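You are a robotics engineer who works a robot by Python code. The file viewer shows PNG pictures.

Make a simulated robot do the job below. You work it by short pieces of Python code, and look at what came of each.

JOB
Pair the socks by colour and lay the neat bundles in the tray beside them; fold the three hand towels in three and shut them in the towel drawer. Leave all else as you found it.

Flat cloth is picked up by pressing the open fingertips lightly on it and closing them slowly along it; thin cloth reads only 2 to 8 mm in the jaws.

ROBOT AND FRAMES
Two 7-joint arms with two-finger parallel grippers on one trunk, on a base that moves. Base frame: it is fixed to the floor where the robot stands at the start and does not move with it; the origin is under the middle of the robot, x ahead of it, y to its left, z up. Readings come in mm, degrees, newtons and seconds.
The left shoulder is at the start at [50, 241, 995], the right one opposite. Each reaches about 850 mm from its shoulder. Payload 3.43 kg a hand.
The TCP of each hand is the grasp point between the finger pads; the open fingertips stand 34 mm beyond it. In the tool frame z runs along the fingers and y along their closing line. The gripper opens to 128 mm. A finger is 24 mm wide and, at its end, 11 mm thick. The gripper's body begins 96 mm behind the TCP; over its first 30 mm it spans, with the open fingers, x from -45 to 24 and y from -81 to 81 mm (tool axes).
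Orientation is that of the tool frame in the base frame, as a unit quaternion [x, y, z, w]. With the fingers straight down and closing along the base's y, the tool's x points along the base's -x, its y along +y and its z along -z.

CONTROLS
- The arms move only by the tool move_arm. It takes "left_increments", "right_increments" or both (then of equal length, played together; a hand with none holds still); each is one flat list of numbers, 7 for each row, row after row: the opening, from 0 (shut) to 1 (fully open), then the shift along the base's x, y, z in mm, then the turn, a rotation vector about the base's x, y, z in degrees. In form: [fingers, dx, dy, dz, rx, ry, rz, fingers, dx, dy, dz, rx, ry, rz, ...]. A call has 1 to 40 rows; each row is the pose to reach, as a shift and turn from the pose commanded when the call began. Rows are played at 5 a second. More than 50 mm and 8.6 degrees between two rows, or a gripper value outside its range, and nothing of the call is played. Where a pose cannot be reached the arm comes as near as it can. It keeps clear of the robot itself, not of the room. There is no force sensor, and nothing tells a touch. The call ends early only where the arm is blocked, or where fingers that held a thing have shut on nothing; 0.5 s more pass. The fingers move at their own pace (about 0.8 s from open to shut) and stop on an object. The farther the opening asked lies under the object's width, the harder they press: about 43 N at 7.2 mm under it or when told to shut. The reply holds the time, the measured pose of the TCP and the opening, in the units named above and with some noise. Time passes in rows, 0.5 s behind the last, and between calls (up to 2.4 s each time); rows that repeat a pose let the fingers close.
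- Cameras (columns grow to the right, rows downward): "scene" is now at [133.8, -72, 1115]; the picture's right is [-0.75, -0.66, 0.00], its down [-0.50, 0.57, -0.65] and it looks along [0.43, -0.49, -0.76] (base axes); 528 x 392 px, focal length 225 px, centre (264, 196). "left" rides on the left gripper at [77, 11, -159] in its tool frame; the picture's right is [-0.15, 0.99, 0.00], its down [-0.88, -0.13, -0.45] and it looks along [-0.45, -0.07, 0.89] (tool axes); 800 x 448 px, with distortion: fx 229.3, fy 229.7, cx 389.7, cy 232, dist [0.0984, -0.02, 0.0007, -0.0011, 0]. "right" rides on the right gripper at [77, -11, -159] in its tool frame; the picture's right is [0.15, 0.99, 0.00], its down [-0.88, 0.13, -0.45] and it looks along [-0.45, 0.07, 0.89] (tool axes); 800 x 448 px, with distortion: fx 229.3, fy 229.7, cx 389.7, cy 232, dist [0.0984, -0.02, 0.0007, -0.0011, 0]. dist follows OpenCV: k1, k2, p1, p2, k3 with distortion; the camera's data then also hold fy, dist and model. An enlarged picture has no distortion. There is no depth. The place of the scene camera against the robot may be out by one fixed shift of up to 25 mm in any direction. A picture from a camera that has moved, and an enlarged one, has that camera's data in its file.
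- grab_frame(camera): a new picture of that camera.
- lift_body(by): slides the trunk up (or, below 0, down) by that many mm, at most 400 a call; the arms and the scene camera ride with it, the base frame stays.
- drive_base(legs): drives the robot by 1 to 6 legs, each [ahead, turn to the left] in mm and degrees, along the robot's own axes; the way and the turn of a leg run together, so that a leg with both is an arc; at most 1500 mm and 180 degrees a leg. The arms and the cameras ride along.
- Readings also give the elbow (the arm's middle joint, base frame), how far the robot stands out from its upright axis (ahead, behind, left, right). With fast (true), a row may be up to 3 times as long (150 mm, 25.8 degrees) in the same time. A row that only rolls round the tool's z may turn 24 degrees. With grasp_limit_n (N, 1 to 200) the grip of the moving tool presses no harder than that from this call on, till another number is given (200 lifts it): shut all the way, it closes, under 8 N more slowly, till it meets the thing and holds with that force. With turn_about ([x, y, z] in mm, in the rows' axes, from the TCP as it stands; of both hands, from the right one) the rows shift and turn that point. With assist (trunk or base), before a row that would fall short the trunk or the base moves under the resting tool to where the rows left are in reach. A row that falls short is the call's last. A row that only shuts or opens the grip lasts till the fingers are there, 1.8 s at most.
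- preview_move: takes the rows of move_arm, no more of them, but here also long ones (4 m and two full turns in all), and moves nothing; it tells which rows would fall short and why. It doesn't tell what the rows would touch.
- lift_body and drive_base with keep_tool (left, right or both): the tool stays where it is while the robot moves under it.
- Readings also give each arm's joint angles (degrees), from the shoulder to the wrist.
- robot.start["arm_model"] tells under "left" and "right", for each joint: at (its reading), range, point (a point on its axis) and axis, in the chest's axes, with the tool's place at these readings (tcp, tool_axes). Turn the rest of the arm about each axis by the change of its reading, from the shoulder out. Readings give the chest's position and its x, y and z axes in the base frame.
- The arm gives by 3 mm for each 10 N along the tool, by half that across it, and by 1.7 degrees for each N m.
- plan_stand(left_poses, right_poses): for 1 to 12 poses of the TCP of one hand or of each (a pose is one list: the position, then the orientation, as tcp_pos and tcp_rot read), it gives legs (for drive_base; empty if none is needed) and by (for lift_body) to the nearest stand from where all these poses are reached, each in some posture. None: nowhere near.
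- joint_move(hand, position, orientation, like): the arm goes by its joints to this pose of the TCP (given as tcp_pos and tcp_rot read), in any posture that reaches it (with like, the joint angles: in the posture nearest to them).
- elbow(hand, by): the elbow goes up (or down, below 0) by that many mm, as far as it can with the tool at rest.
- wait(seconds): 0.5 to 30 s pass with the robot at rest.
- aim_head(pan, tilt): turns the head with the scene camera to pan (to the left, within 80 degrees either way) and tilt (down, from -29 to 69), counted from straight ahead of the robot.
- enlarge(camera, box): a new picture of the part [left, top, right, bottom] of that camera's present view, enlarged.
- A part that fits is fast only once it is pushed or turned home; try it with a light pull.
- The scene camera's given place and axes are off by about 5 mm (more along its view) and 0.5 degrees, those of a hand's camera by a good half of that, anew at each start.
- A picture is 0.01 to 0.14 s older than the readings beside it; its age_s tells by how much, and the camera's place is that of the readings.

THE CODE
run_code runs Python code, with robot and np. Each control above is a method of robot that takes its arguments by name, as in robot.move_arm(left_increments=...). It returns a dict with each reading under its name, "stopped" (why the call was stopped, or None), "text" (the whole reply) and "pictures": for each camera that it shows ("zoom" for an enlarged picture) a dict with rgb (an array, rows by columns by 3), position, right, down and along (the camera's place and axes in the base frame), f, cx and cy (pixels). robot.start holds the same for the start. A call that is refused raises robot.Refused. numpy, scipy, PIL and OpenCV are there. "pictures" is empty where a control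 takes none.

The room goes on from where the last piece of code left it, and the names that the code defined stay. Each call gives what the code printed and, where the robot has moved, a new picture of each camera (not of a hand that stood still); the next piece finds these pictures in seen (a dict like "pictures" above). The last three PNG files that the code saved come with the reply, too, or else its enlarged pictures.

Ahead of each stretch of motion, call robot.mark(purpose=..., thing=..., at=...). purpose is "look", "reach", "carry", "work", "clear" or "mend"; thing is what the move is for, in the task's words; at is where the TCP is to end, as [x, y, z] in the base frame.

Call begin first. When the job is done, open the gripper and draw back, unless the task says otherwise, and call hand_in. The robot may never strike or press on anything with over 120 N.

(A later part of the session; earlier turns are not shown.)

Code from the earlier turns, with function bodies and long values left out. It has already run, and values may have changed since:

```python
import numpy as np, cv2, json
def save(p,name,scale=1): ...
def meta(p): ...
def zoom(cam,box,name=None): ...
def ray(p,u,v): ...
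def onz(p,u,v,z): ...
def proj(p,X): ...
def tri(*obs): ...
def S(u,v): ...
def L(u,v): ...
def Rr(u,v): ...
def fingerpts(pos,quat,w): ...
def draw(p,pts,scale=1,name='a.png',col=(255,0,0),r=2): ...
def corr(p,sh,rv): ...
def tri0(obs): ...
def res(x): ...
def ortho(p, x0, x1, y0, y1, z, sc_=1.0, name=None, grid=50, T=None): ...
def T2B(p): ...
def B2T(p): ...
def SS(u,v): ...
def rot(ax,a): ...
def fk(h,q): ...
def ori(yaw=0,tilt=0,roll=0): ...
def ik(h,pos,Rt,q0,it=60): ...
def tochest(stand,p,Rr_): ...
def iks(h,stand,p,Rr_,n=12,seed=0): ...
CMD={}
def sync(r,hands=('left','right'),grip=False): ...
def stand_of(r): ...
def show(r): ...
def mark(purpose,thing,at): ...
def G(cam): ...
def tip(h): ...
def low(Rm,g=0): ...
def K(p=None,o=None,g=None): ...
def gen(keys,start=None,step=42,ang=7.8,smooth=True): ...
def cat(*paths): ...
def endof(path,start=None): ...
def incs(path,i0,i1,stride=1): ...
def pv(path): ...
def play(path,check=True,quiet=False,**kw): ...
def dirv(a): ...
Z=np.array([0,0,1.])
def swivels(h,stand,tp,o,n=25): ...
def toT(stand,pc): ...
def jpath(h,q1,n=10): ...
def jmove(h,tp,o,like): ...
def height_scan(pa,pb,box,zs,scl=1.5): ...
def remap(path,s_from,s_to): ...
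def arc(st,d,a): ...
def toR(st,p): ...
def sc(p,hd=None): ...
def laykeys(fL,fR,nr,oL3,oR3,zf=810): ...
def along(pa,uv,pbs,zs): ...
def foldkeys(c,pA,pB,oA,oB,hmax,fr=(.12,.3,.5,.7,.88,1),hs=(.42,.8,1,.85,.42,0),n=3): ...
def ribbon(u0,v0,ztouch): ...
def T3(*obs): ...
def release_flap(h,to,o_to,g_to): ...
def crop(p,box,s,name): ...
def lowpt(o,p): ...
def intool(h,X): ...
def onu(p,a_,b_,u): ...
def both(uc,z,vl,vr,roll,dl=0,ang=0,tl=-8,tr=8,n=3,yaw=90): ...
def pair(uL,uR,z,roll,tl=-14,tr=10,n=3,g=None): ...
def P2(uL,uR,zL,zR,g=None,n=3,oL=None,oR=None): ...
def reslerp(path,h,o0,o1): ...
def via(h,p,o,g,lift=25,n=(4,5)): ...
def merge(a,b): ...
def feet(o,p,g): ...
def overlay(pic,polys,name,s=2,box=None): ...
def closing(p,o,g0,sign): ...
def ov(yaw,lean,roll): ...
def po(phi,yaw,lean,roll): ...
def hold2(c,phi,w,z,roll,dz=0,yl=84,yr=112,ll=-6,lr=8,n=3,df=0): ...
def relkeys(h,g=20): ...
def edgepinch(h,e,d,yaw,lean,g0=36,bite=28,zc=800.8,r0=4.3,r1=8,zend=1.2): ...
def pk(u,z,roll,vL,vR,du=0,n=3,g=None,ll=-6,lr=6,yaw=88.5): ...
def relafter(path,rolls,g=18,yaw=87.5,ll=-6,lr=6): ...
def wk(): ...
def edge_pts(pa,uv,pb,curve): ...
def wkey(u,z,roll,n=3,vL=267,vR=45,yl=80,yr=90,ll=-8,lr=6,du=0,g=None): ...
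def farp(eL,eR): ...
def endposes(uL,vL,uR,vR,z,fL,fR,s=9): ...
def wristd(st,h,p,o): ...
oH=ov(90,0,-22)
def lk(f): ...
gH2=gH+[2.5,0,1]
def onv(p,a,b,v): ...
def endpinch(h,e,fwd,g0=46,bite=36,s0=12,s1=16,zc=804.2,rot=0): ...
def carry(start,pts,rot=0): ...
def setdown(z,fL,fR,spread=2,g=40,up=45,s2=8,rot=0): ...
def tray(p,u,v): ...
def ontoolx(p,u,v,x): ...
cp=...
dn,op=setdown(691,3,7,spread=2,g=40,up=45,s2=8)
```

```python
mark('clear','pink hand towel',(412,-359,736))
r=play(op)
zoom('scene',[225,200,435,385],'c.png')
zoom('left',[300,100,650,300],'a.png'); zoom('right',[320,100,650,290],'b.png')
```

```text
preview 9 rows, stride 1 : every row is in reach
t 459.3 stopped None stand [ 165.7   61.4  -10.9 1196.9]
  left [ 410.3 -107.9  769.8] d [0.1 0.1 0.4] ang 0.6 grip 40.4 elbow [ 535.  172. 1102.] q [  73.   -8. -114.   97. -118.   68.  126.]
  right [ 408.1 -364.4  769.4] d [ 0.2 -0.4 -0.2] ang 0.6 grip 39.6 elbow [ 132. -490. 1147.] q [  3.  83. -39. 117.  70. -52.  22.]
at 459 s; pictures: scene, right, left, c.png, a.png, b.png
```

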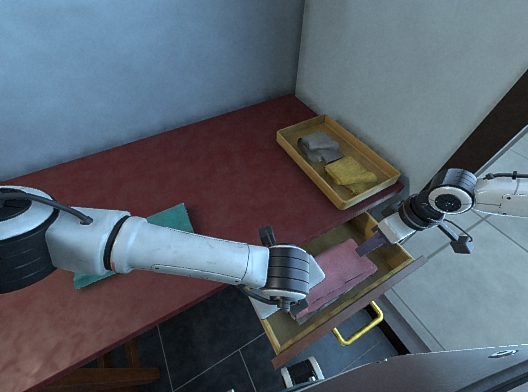

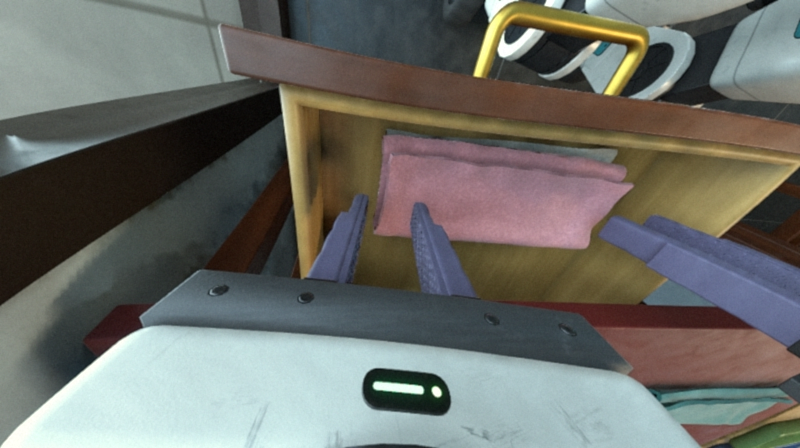

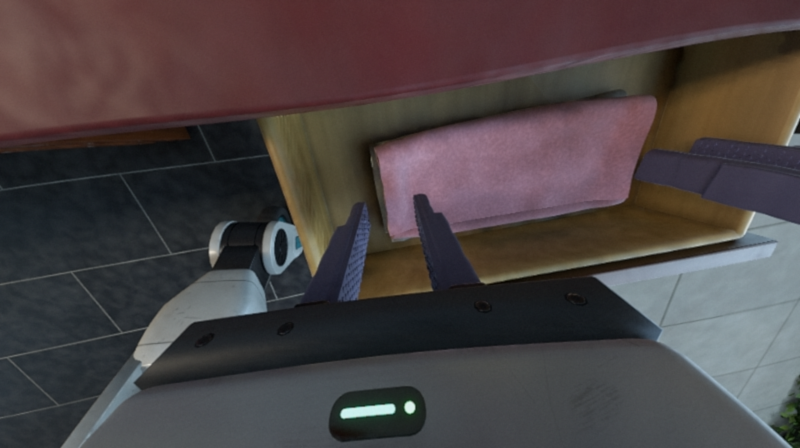

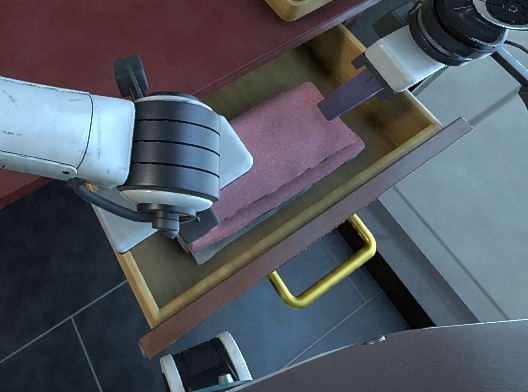

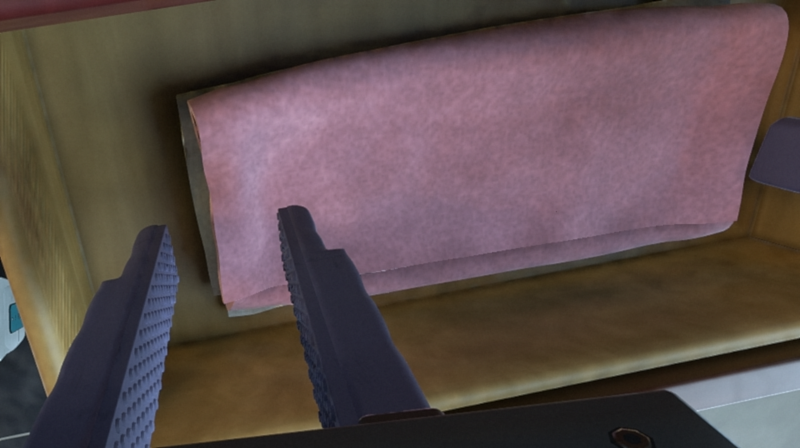

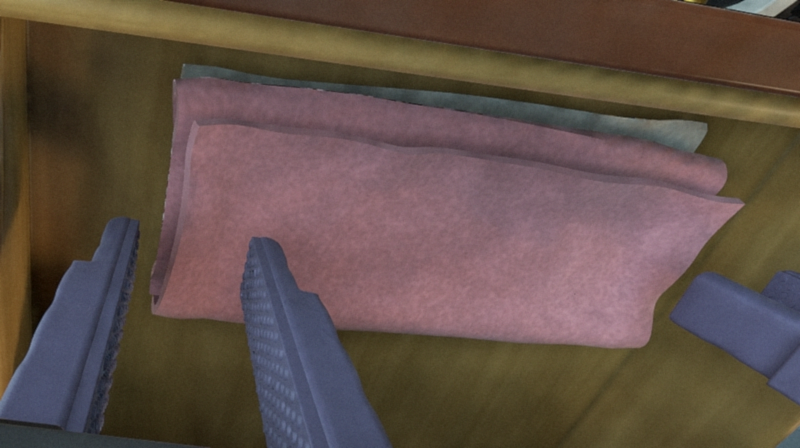

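```python
za=zoom('left',[300,100,650,300]); zb=zoom('right',[320,100,650,290]); zs=sc(zoom('scene',[225,200,435,385]))
# pink top-layer near corners
for nm,a,b in (('near-left top',(222,303),(744,203)),('near-right top',(738,220),(194,122)),('far-left',(190,100),(645,346)),('far-right',(783,8),(156,314))):
    try: print(nm,T3((za,*a),(zb,*b)))
    except Exception as e: print(nm,e)
dl,sl_=endpinch('left',(685,281),2,rot=-2); dr,sr_=endpinch('right',(676,21),3,rot=-2)
pL,oL_=dl[0]['L'][0],dl[0]['L'][1]; pR,oR_=dr[0]['R'][0],dr[0]['R'][1]
nxt=gen([dict(L=K((415,-108,835)),R=K((415,-352,835)),n=3),
         dict(L=K((500,0,895),None,46),R=K((495,-245,895),None,46),n=4),
         dict(L=K(pL+Z*30,oL_),R=K(pR+Z*30,oR_),n=7)])
for i in range(len(nxt['left'])): print(i,np.round(nxt['left'][i][0]),np.round(nxt['right'][i][0]))
down=gen(merge(dl,dr),start=endof(nxt)); shut=gen(merge(sl_,sr_),start=endof(down),smooth=False)
print(pv(cat(nxt,down,shut)))
```

```text
near-left top (array([ 377.7, -110.3,  713.6]), [0.8, 0.8])
near-right top (array([ 370.8, -363.9,  714.4]), [2.7, 2.7])
far-left (array([ 462.2, -108.2,  715.5]), [4.7, 4.7])
far-right (array([ 462.8, -367.2,  706.7]), [3.3, 3.3])
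0 [ 412. -112.  776.] [ 412. -358.  776.]
1 [ 413. -110.  810.] [ 413. -356.  810.]
2 [ 415. -108.  835.] [ 415. -352.  835.]
3 [422. -99. 853.] [ 422. -342.  853.]
4 [438. -79. 869.] [ 436. -323.  869.]
5 [458. -54. 883.] [ 456. -298.  883.]
6 [480. -26. 892.] [ 476. -271.  892.]
7 [500.   0. 895.] [ 495. -245.  895.]
8 [518.  24. 895.] [ 512. -221.  895.]
9 [536.  48. 895.] [ 529. -196.  895.]
10 [554.  74. 894.] [ 547. -170.  894.]
11 [572.  99. 892.] [ 564. -143.  892.]
12 [590. 126. 889.] [ 582. -116.  889.]
13 [609. 153. 885.] [601. -88. 885.]
14 [627. 181. 879.] [619. -59. 879.]
15 [646. 209. 871.] [638. -29. 871.]
16 [665. 238. 861.] [657.   2. 861.]
17 [685. 268. 848.] [676.  34. 848.]
preview 36 rows, stride 1 : every row is in reach
True
at 459 s; pictures: scene, 763_zoom.png, 764_zoom.png, 765_zoom.png
```

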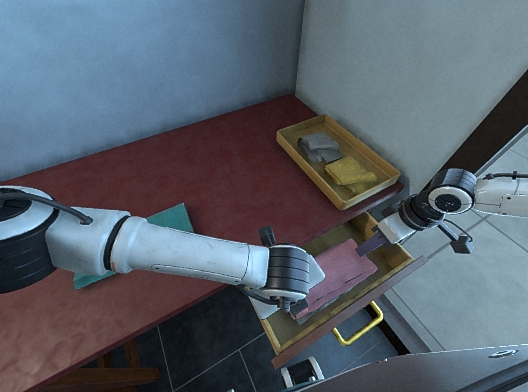

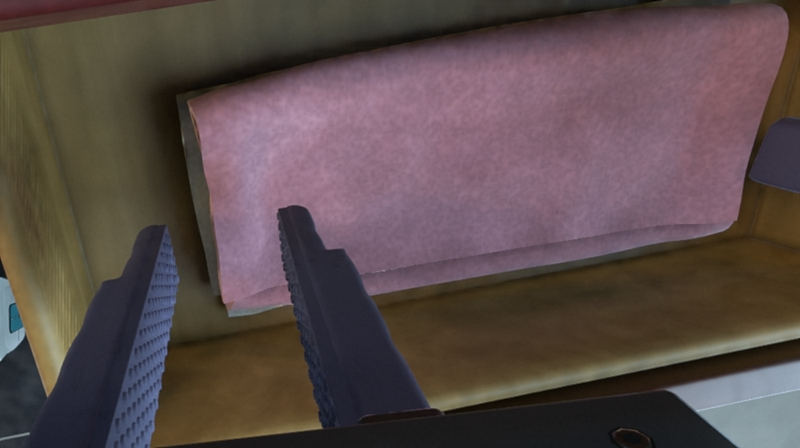

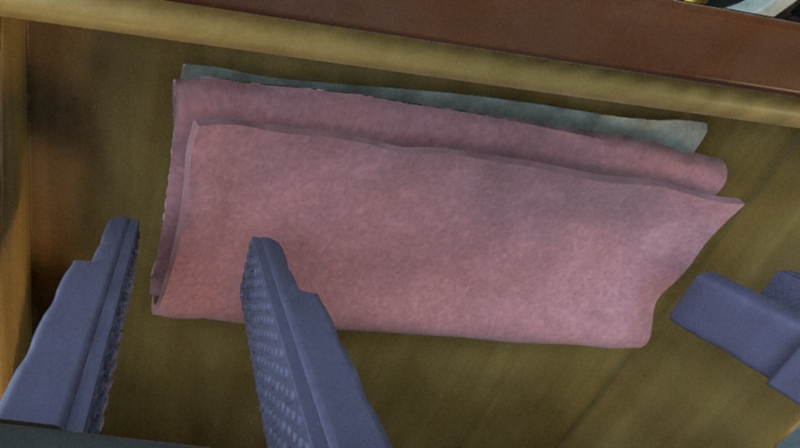

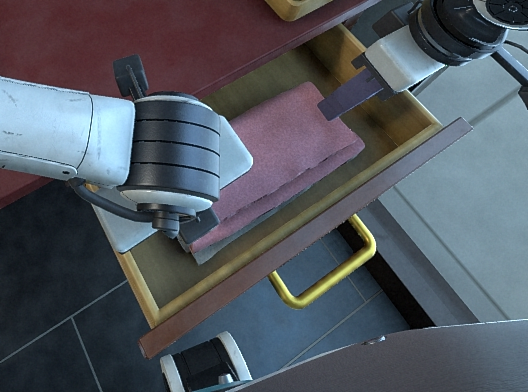

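```python
mark('reach','teal hand towel',(676,34,805))
r=play(nxt); sync(r)
ortho(G('left'),590,790,190,360,810,4,'a.png',T=T2B)
ortho(G('right'),590,790,-60,110,810,4,'b.png',T=T2B)
zoom('scene',[225,200,435,385],'c.png')
```

```text
preview 18 rows, stride 1 : every row is in reach
t 463.4 stopped None stand [ 165.7   61.4  -10.9 1198.1]
  left [683.8 274.8 881.3] d [ 0.2 -0.3 -0.1] ang 0.1 grip 46.4 elbow [ 464.  524. 1183.] q [  86.   64. -100.  100.  -87.   67.   43.]
  right [674.7  26.4 880.9] d [ 0.3 -0.6 -0.5] ang 0.6 grip 44.8 elbow [ 445. -222. 1055.] q [ 61.   0. -61.  70.  57. -92.  49.]
at 463 s; pictures: scene, right, left, a.png, b.png, c.png
```

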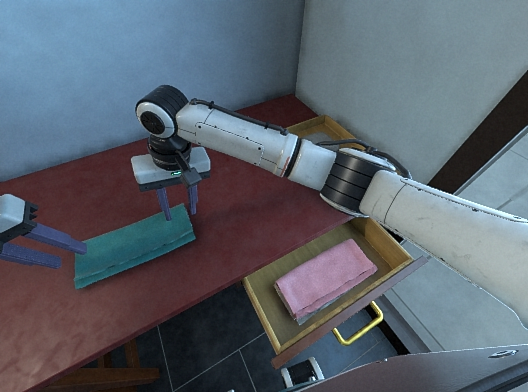

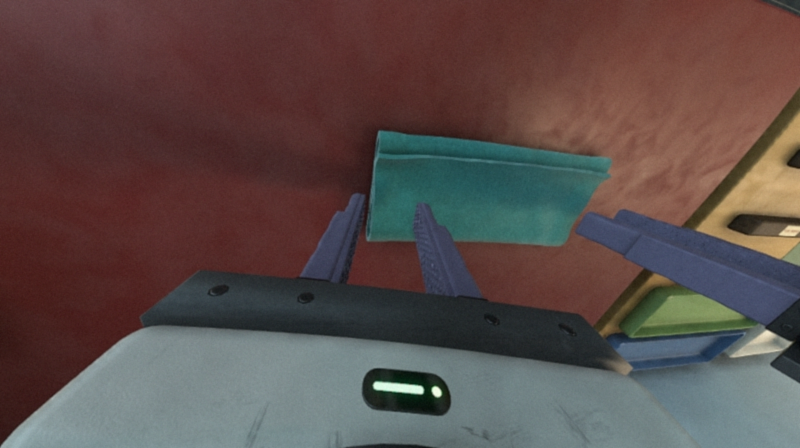

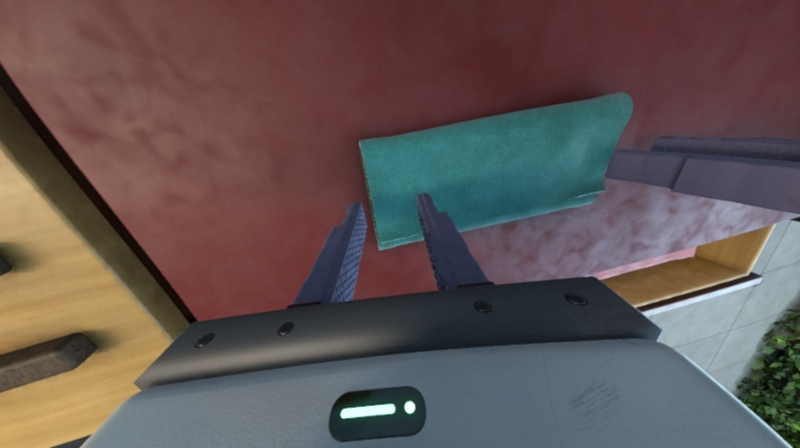

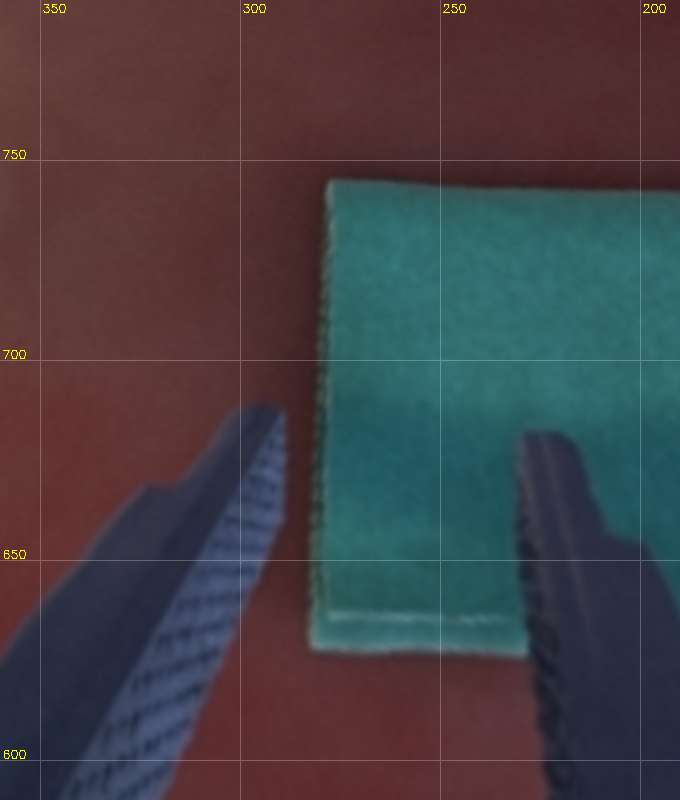

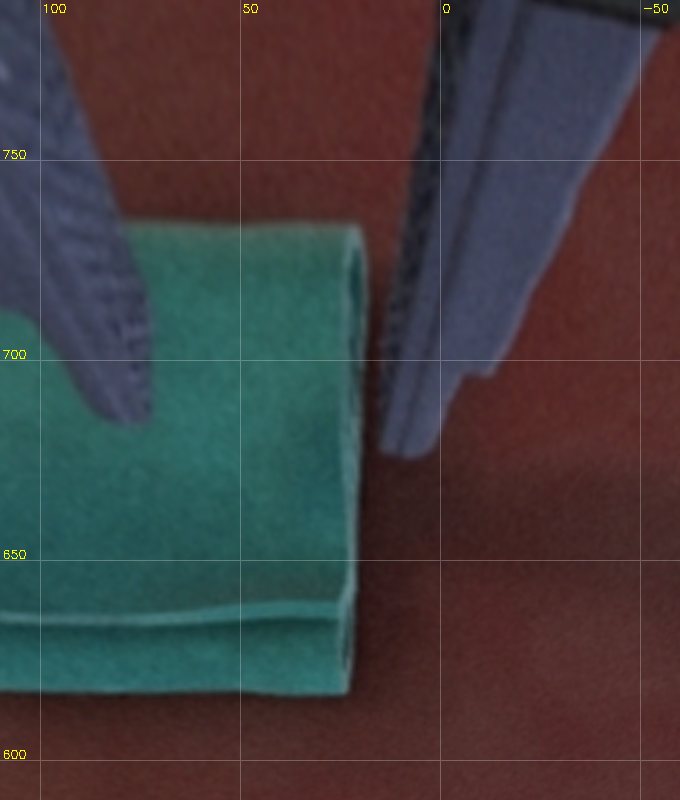

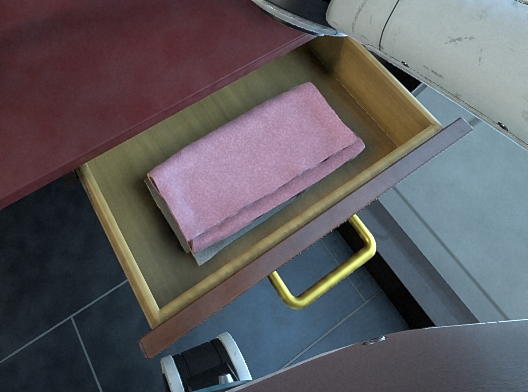

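```python
FL,FR=2,6
dl,sl_=endpinch('left',(685.5,280),FL,rot=-2); dr,sr_=endpinch('right',(676,21),FR,rot=-2)
down=gen(merge(dl,dr)); shut=gen(merge(sl_,sr_),start=endof(down),smooth=False)
st_=endof(shut)
c0=(st_['left'][0]+st_['right'][0])/2; print(c0)
cp=carry(st_,[(c0[0]-2,c0[1]-2,850,4,0),(625,75,888,3,.2),(500,-110,888,6,.7),(424,-218,858,4,1),(412,-236,800,3,1),(412,-237,750,3,1)],rot=2)
for i in range(len(cp['left'])): print(i,np.round(cp['left'][i][0]),np.round(cp['right'][i][0]))
print(pv(cat(down,shut,cp)))
```

```text
[680.8 150.5 807.3]
0 [684. 249. 817.] [677.  52. 817.]
1 [684. 249. 827.] [677.  51. 828.]
2 [683. 248. 838.] [676.  51. 839.]
3 [682. 247. 850.] [675.  50. 850.]
4 [672. 234. 865.] [665.  36. 865.]
5 [650. 204. 881.] [644.   7. 881.]
6 [628. 174. 888.] [622. -24. 888.]
7 [608. 145. 888.] [603. -52. 888.]
8 [587. 114. 888.] [582. -83. 888.]
9 [565.  82. 888.] [ 561. -115.  888.]
10 [543.  50. 888.] [ 540. -147.  888.]
11 [522.  18. 888.] [ 519. -179.  888.]
12 [501. -11. 888.] [ 499. -209.  888.]
13 [479. -43. 885.] [ 477. -240.  886.]
14 [456. -75. 878.] [ 455. -272.  879.]
15 [ 436. -103.  869.] [ 435. -300.  869.]
16 [ 424. -119.  858.] [ 424. -317.  858.]
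17 [ 418. -128.  842.] [ 418. -325.  842.]
18 [ 414. -135.  820.] [ 413. -332.  821.]
19 [ 412. -137.  800.] [ 412. -335.  800.]
20 [ 412. -138.  782.] [ 412. -335.  783.]
21 [ 412. -138.  766.] [ 412. -335.  766.]
22 [ 412. -138.  750.] [ 412. -336.  750.]
preview 41 rows, stride 2 : every row is in reach
True
at 463 s; pictures: scene
```

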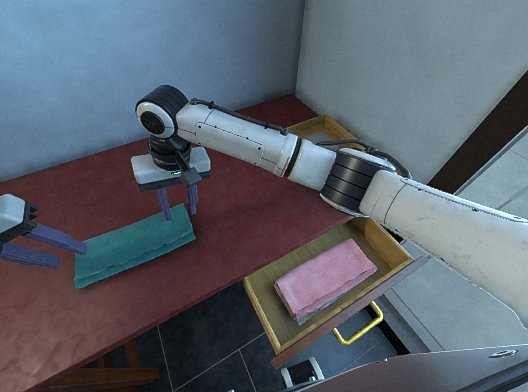

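```python
r=play(cat(down,shut))
zoom('left',[330,130,470,290],'a.png'); zoom('right',[330,130,470,290],'b.png'); zoom('scene',[55,185,215,305],'c.png')
```

```text
preview 18 rows, stride 1 : every row is in reach
t 467.1 stopped None stand [ 165.7   61.4  -10.9 1198.1]
  left [683.6 258.4 843. ] d [-0.  -0.   3.1] ang 0.3 grip 9.2 elbow [ 468.  518. 1165.] q [  79.   62. -100.   97.  -86.   59.   41.]
  right [673.4  42.3 840.9] d [ 0.2 -0.5  0.9] ang 0.7 grip 7.0 elbow [ 428. -226. 1026.] q [ 55.   2. -61.  72.  53. -84.  49.]
at 467 s; pictures: scene, right, left, a.png, b.png, c.png
```

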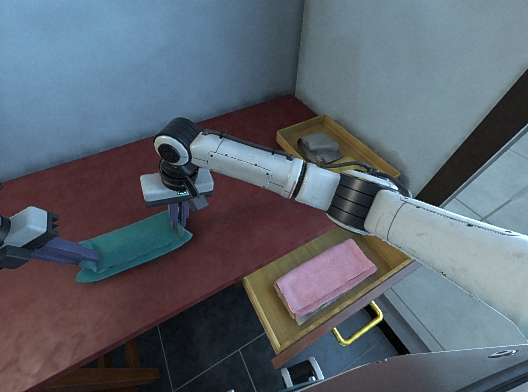

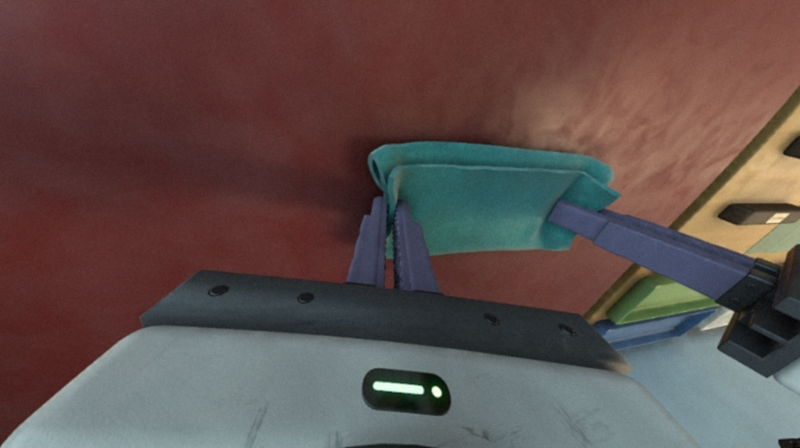

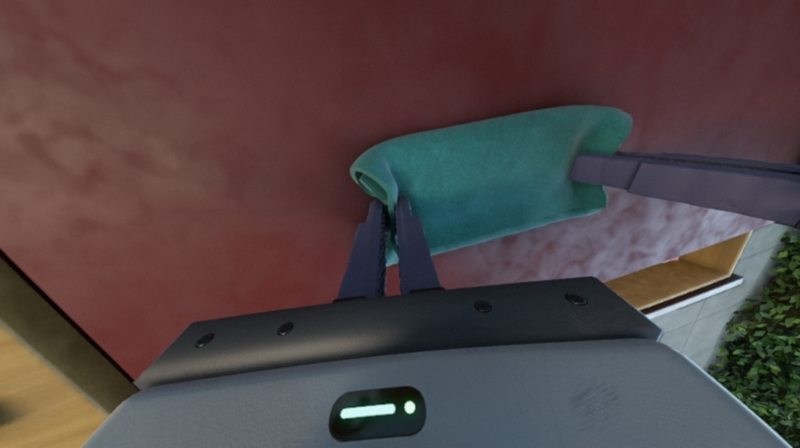

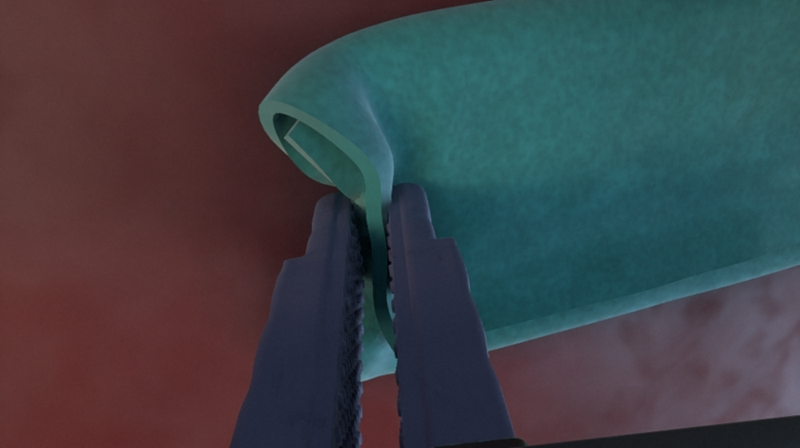

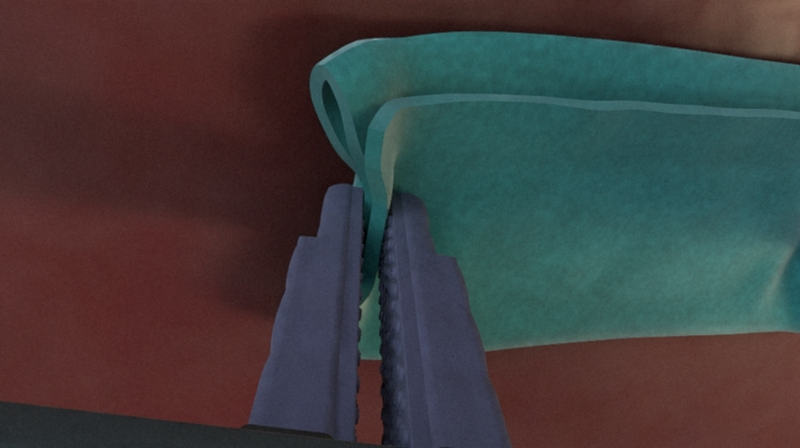

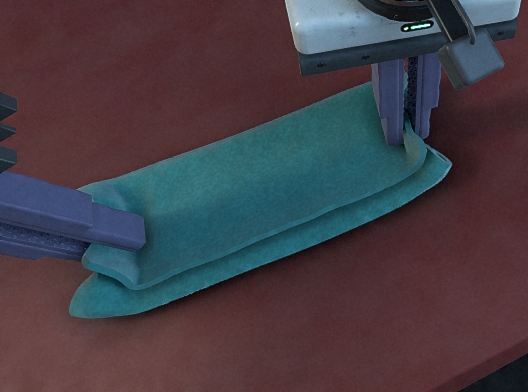

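```python
mark('carry','teal hand towel',(412,-336,716))
r=play({h:cp[h][:4] for h in cp})
zoom('scene',[45,165,215,295],'c.png')
```

```text
preview 4 rows, stride 1 : every row is in reach
t 468.5 stopped None stand [ 165.7   61.4  -10.9 1198.2]
  left [681.3 255.8 883.5] d [-0.2 -0.6  1. ] ang 0.3 grip 8.8 elbow [ 463.  524. 1178.] q [ 83.  64. -97. 100. -85.  65.  43.]
  right [671.6  40.8 883.1] d [ 0.4 -0.   0.5] ang 0.6 grip 6.8 elbow [ 436. -233. 1043.] q [ 58.   2. -60.  76.  56. -88.  52.]
at 468 s; pictures: scene, right, left, c.png
```

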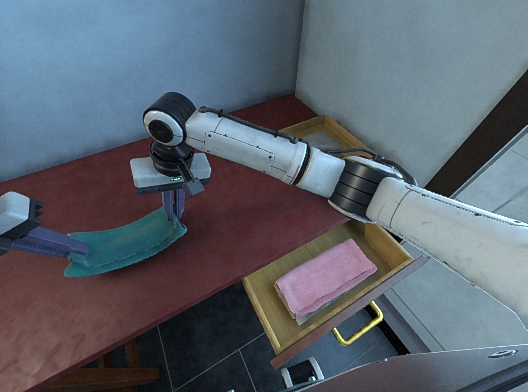

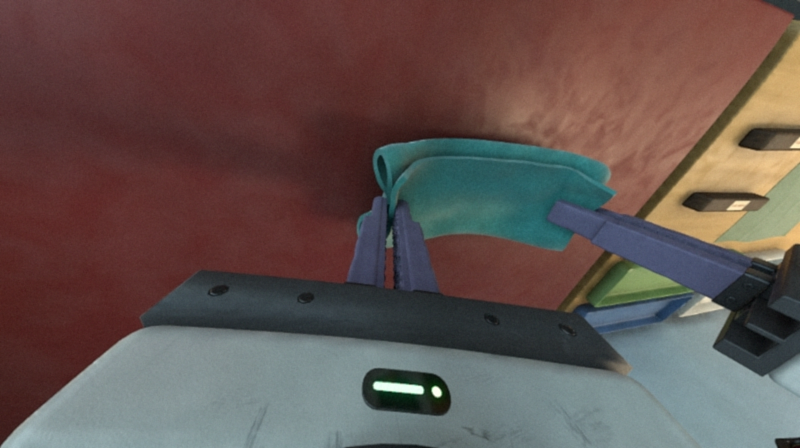

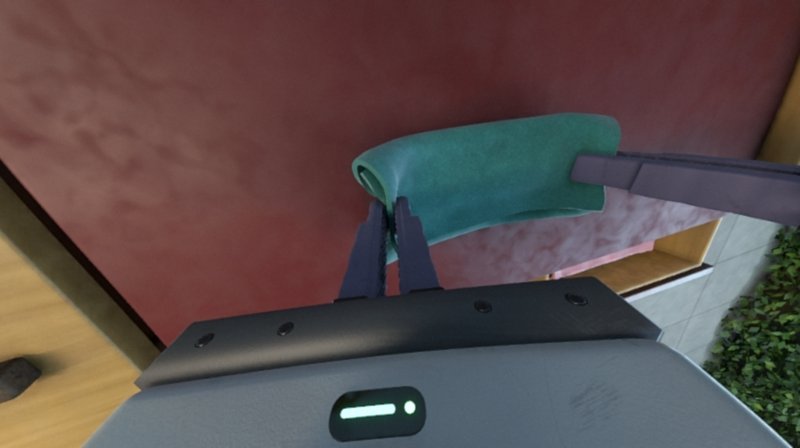

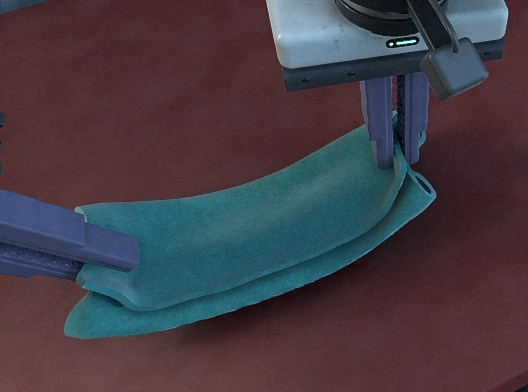

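```python
r=play({h:cp[h][4:] for h in cp})
zoom('left',[300,80,670,300],'a.png'); zoom('right',[320,100,670,290],'b.png')
zoom('scene',[225,200,435,385],'c.png')
```

```text
preview 19 rows, stride 1 : every row is in reach
t 472.9 stopped None stand [ 165.7   61.4  -10.9 1197.2]
  left [ 410.6 -129.   782.8] d [-0.4  0.1  0.3] ang 0.4 grip 8.8 elbow [ 540.  190. 1096.] q [  72.   -5. -112.  100. -124.   62.  127.]
  right [ 408.2 -344.5  782.6] d [-0.1  0.4 -0. ] ang 0.5 grip 6.8 elbow [ 132. -491. 1154.] q [  5.  84. -40. 115.  84. -51.  14.]
at 473 s; pictures: scene, right, left, a.png, b.png, c.png
```

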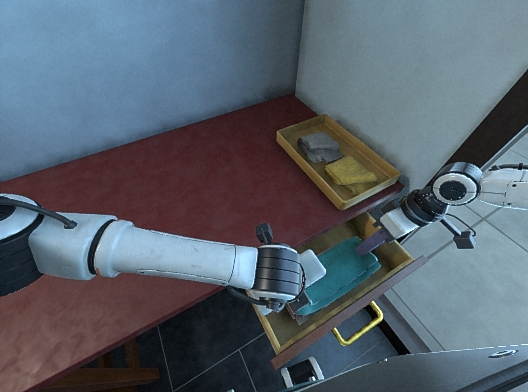

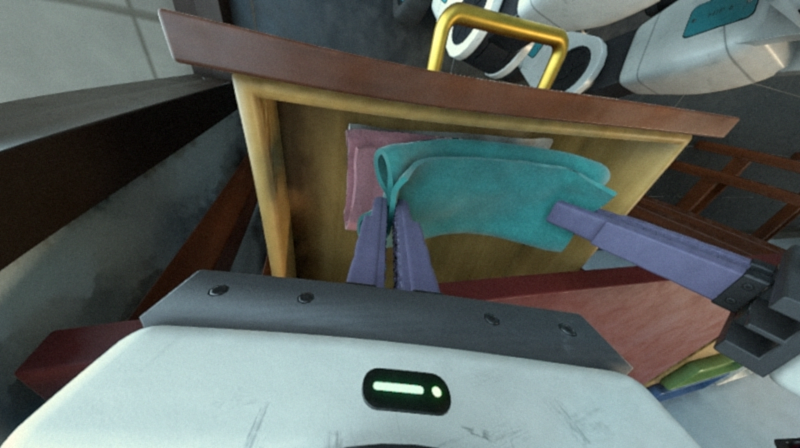

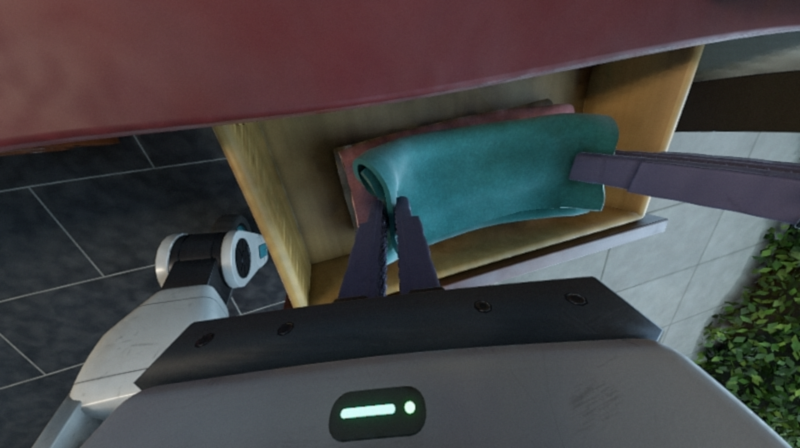

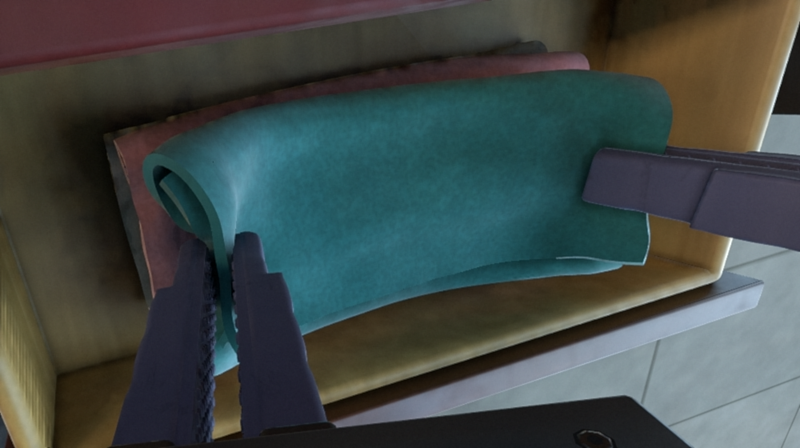

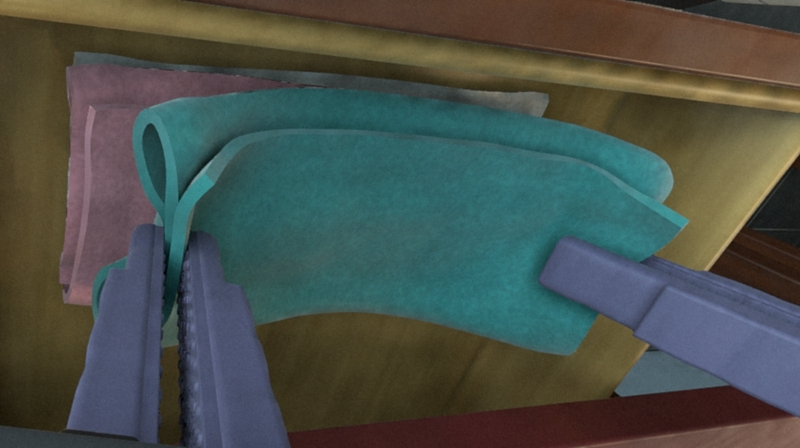

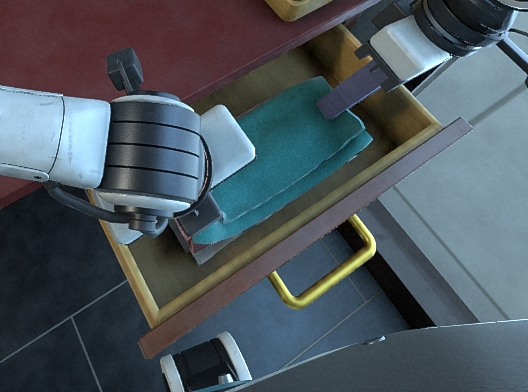

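```python
dn,op=setdown(716,FL,FR,spread=2.5,g=40,up=45,s2=8)
assert pv(cat(dn,op))
r=play(dn,check=False)
zoom('left',[300,80,670,300],'a.png'); zoom('right',[320,100,670,290],'b.png')
zoom('scene',[225,200,435,385],'c.png')
```

```text
preview 13 rows, stride 1 : every row is in reach
t 474.3 stopped None stand [ 165.7   61.4  -10.9 1197.3]
  left [ 410.2 -126.   749.3] d [-0.9  0.5  0.8] ang 0.4 grip 8.8 elbow [ 532.  192. 1076.] q [  68.   -5. -114.   97. -127.   60.  126.]
  right [ 408.3 -347.3  749.1] d [0.1 0.1 0.5] ang 0.5 grip 6.8 elbow [ 134. -486. 1127.] q [  4.  79. -41. 110.  81. -50.  12.]
at 474 s; pictures: scene, right, left, a.png, b.png, c.png
```

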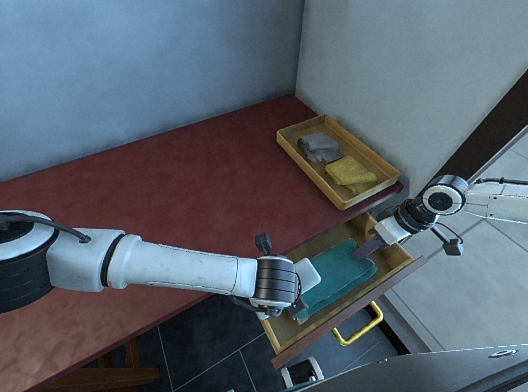

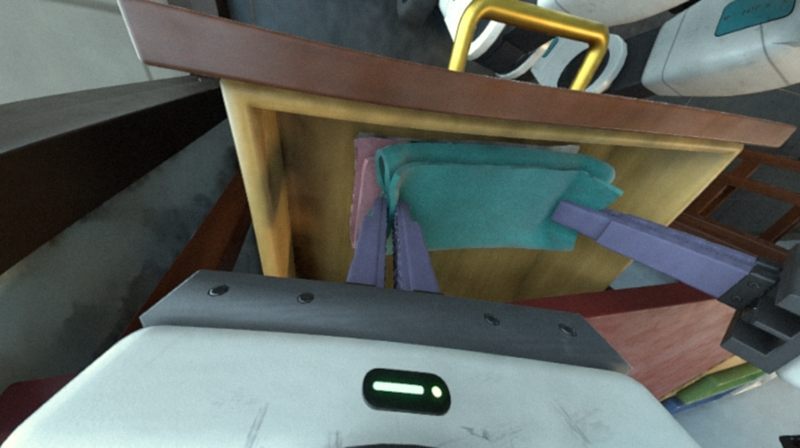

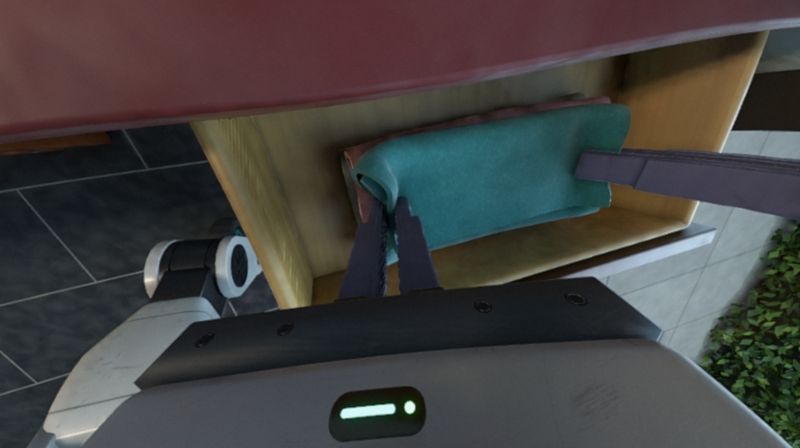

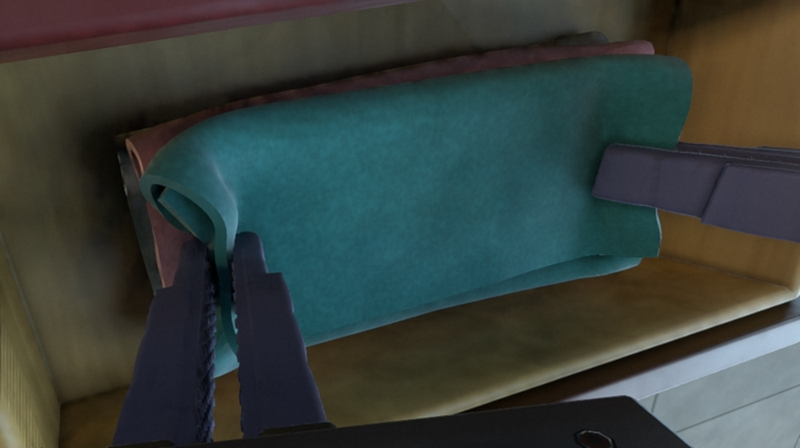

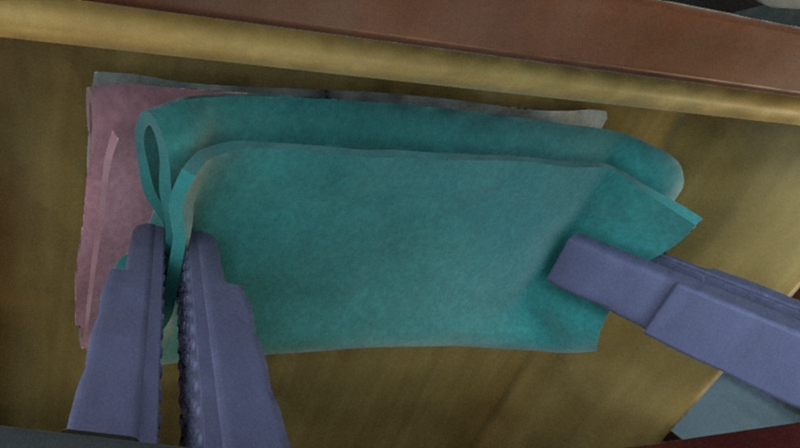

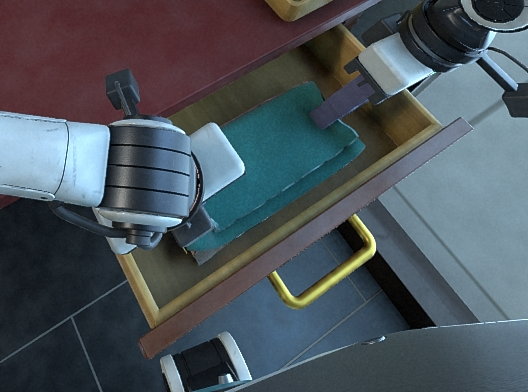

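```python
mark('clear','teal hand towel',(412,-359,761))
r=play(op)
za=zoom('left',[300,80,670,300],'a.png'); zb=zoom('right',[320,100,670,290],'b.png')
zs=sc(zoom('scene',[225,200,435,385],'c.png'))
```

```text
preview 9 rows, stride 1 : every row is in reach
t 476.6 stopped None stand [ 165.7   61.4  -10.9 1197.3]
  left [ 410.1 -109.3  795.2] d [-1.   0.4  0.7] ang 0.4 grip 39.6 elbow [ 540.  178. 1110.] q [  75.   -7. -110.  100. -115.   70.  125.]
  right [ 408.7 -363.8  794.6] d [ 0.5  0.5 -0. ] ang 0.4 grip 39.8 elbow [ 132. -492. 1163.] q [  7.  86. -39. 119.  75. -56.  22.]
at 477 s; pictures: scene, right, left, a.png, b.png, c.png
```

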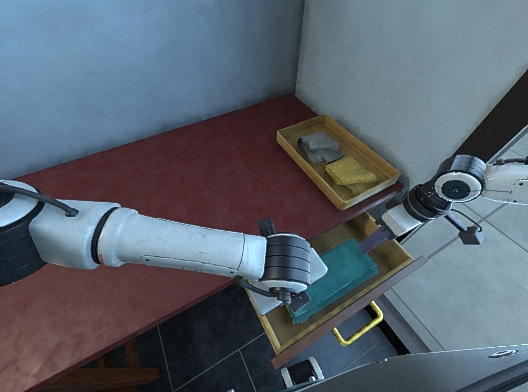

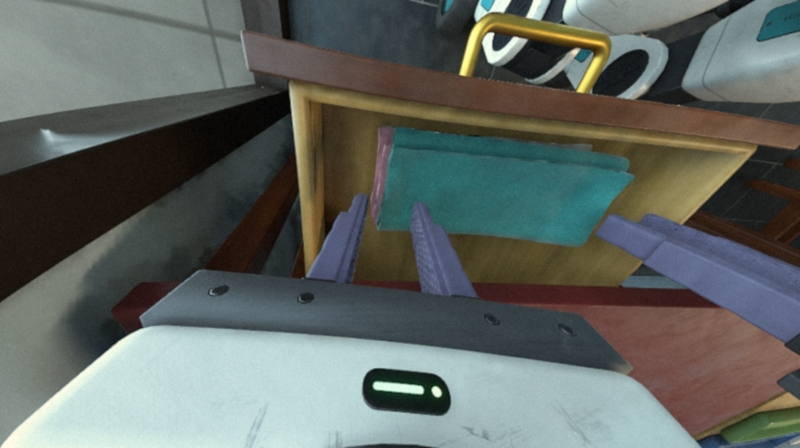

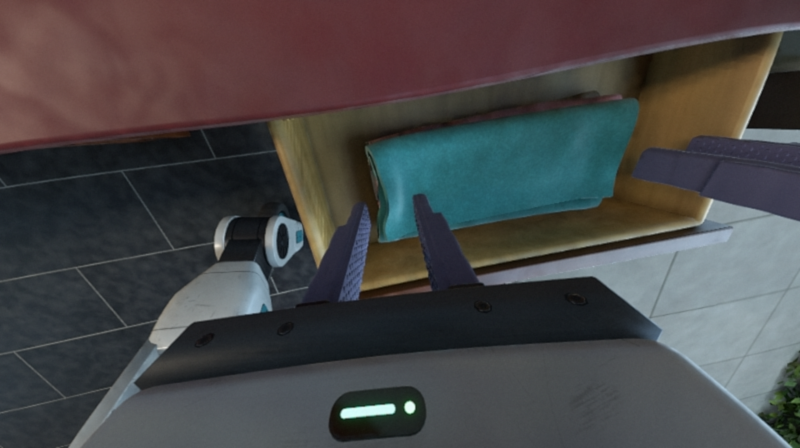

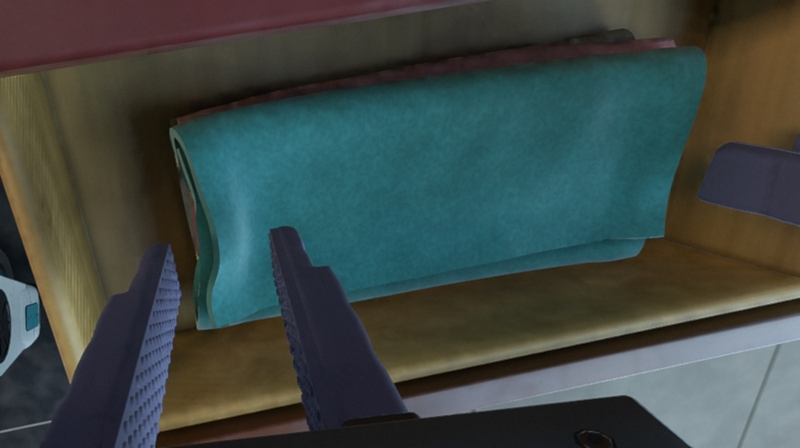

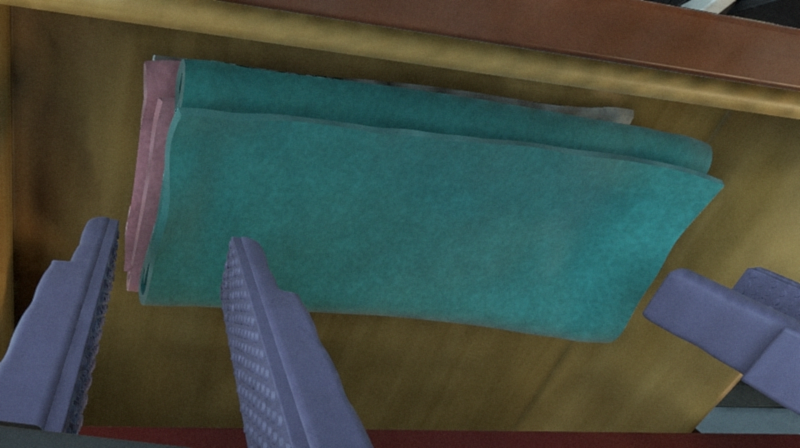

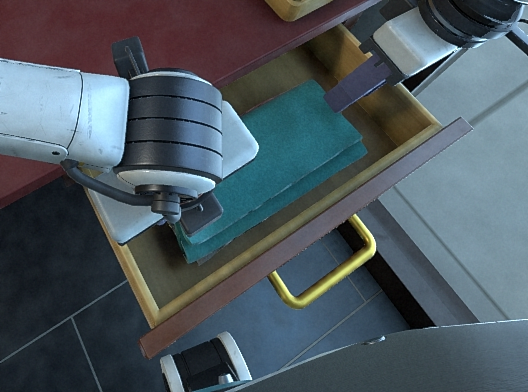

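```python
for nm,a,b in (('near-left top',(214,327),(723,181)),('near-right top',(664,237),(176,110)),('far-left',(178,128),(612,340)),('far-right',(700,49),(148,300))):
    print(nm,T3((za,*a),(zb,*b)))
print('gH2',gH2, 'oH',oH.apply([0,0,1]))
pr_=G('right'); zh=zoom('right',[440,0,640,110],'a.png')
```

```text
near-left top (array([ 368.7, -108.5,  734.6]), [0.5, 0.5])
near-right top (array([ 367.5, -361. ,  731.3]), [2.2, 2.2])
far-left (array([ 462.7, -106.1,  733.1]), [3.9, 3.9])
far-right (array([ 458.8, -360.8,  724.4]), [4.5, 4.5])
gH2 [ 461.  -255.   679.2] oH [ 0.4  0.  -0.9]
at 477 s; pictures: a.png
```

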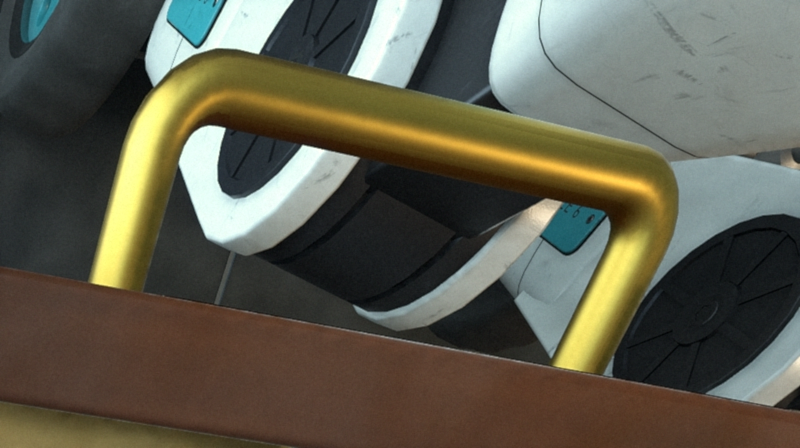

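```python
for px in [(260,90),(420,126),(590,166),(115,280),(585,362)]:
    print(px,np.round(B2T(onz(zh,*px,693.5)),1))
print('scene',[np.round(B2T(onz(zs,*px,693.5)),1) for px in [(305,300),(340,273),(366,253)]])
fz=oH.apply([0,0,1])
bar=np.array([271.3,-255,693.5]); gO=bar+16*fz
print(gO, gH2-gO)
oLp=CMD['left'][1]
app=gen([dict(L=K((413,-108,805)),R=K((402,-350,798),ov(8,10,-6)),n=2),
         dict(L=K((425,-40,865)),R=K((335,-295,812),ov(50,22,-4),34),n=4),
         dict(L=K((440,90,895)),R=K((268,-250,780),ov(88,26,-8),30),n=4),
         dict(R=K(gO-34*fz,ov(90,8,-20)),n=3),
         dict(R=K(gO,oH),n=3)])
for i in range(len(app['right'])): print(i,np.round(app['left'][i][0]),np.round(app['right'][i][0]),np.round(app['right'][i][1].apply([0,0,1]),2),np.round(app['right'][i][1].apply([0,1,0]),2))
print(pv(app))
```

```text
(260, 90) [ 269.5 -276.4  693.5]
(420, 126) [ 269.4 -239.   693.5]
(590, 166) [ 269.6 -196.1  693.5]
(115, 280) [ 304.8 -296.2  693.5]
(585, 362) [ 304.  -173.7  693.5]
scene [array([ 267.7, -192.3,  693.5]), array([ 268.4, -243.3,  693.5]), array([ 268.9, -283.1,  693.5])]
[ 277.3 -255.   678.7] [183.7   0.    0.5]
0 [ 412. -112.  786.] [ 408. -355.  784.] [ 0.1  0.2 -1. ] [-0.1  1.   0.1]
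1 [ 413. -108.  805.] [ 402. -350.  798.] [ 0.1  0.2 -1. ] [-0.1  1.   0.2]
2 [ 414. -102.  819.] [ 394. -343.  802.] [ 0.1  0.2 -1. ] [-0.3  0.9  0.2]
3 [416. -93. 830.] [ 384. -334.  806.] [ 0.1  0.2 -1. ] [-0.4  0.9  0.2]
4 [418. -83. 840.] [ 373. -325.  809.] [ 0.1  0.3 -0.9] [-0.5  0.8  0.2]
5 [420. -70. 849.] [ 360. -315.  810.] [ 0.1  0.3 -0.9] [-0.6  0.8  0.2]
6 [423. -55. 857.] [ 348. -305.  812.] [ 0.1  0.3 -0.9] [-0.7  0.7  0.2]
7 [425. -40. 865.] [ 335. -295.  812.] [ 0.1  0.4 -0.9] [-0.8  0.6  0.2]
8 [428. -16. 873.] [ 321. -285.  810.] [ 0.1  0.4 -0.9] [-0.8  0.5  0.1]
9 [432.  17. 881.] [ 304. -273.  806.] [ 0.1  0.4 -0.9] [-0.9  0.4  0.1]
10 [436.  52. 888.] [ 287. -261.  799.] [ 0.1  0.4 -0.9] [-0.9  0.3  0. ]
11 [439.  79. 893.] [ 274. -253.  790.] [ 0.1  0.4 -0.9] [-1.   0.2 -0. ]
12 [440.  90. 895.] [ 268. -250.  780.] [ 0.1  0.4 -0.9] [-1.   0.1 -0.1]
13 [440.  90. 895.] [ 266. -251.  760.] [ 0.2  0.3 -0.9] [-1.   0.1 -0.2]
14 [440.  90. 895.] [ 265. -254.  732.] [ 0.3  0.2 -0.9] [-1.   0.1 -0.3]
15 [440.  90. 895.] [ 265. -255.  710.] [ 0.3  0.1 -0.9] [-0.9  0.1 -0.3]
16 [440.  90. 895.] [ 266. -255.  696.] [ 0.3  0.1 -0.9] [-0.9  0.  -0.3]
17 [440.  90. 895.] [ 271. -255.  685.] [ 0.4  0.  -0.9] [-0.9  0.  -0.4]
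18 [440.  90. 895.] [ 277. -255.  679.] [ 0.4  0.  -0.9] [-0.9  0.  -0.4]
preview 19 rows, stride 1 : every row is in reach
True
at 477 s; pictures: scene
```

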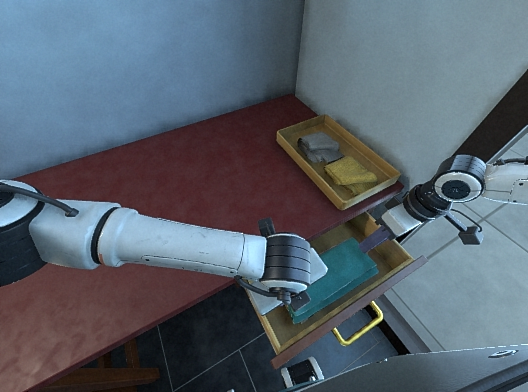

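```python
bar=np.array([270,-255,693.5]); gO=bar+16*fz
app=gen([dict(L=K((413,-108,805)),R=K((402,-350,798),ov(8,10,-6)),n=2),
         dict(L=K((425,-40,865)),R=K((335,-295,812),ov(50,22,-4),34),n=4),
         dict(L=K((440,90,895)),R=K((266,-250,780),ov(88,26,-8),30),n=4),
         dict(R=K(gO-34*fz,ov(90,8,-20)),n=3)])
ins=gen([dict(R=K(gO,oH),n=3)],start=endof(app),smooth=False)
ins['left']=[app['left'][-1]]*len(ins['right'])
full=cat(app,ins)
push=gen([dict(R=K(gO+np.array([190,0,0])),n=8)],start=endof(full),smooth=False); push['left']=[app['left'][-1]]*len(push['right'])
assert pv(cat(full,push))
mark('reach','towel drawer handle',tuple(gO-34*fz))
r=play(full,check=False)
zoom('right',[300,120,500,290],'a.png'); zoom('scene',[225,200,435,385],'c.png')
```

```text
preview 27 rows, stride 1 : every row is in reach
t 481.2 stopped None stand [ 165.7   61.4  -10.9 1197.8]
  left [438.4  94.8 928.8] d [-0.4  0.1  0.2] ang 0.5 grip 39.6 elbow [ 552.  400. 1198.] q [  91.   36. -100.  143. -103.   78.  120.]
  right [ 263.5 -255.1  710.1] d [ 0.2 -0.1 -0.1] ang 0.8 grip 29.4 elbow [ 147. -486. 1123.] q [  30.   78. -118.  134.  -24.  -54.    9.]
at 481 s; pictures: scene, right, left, a.png, c.png
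```

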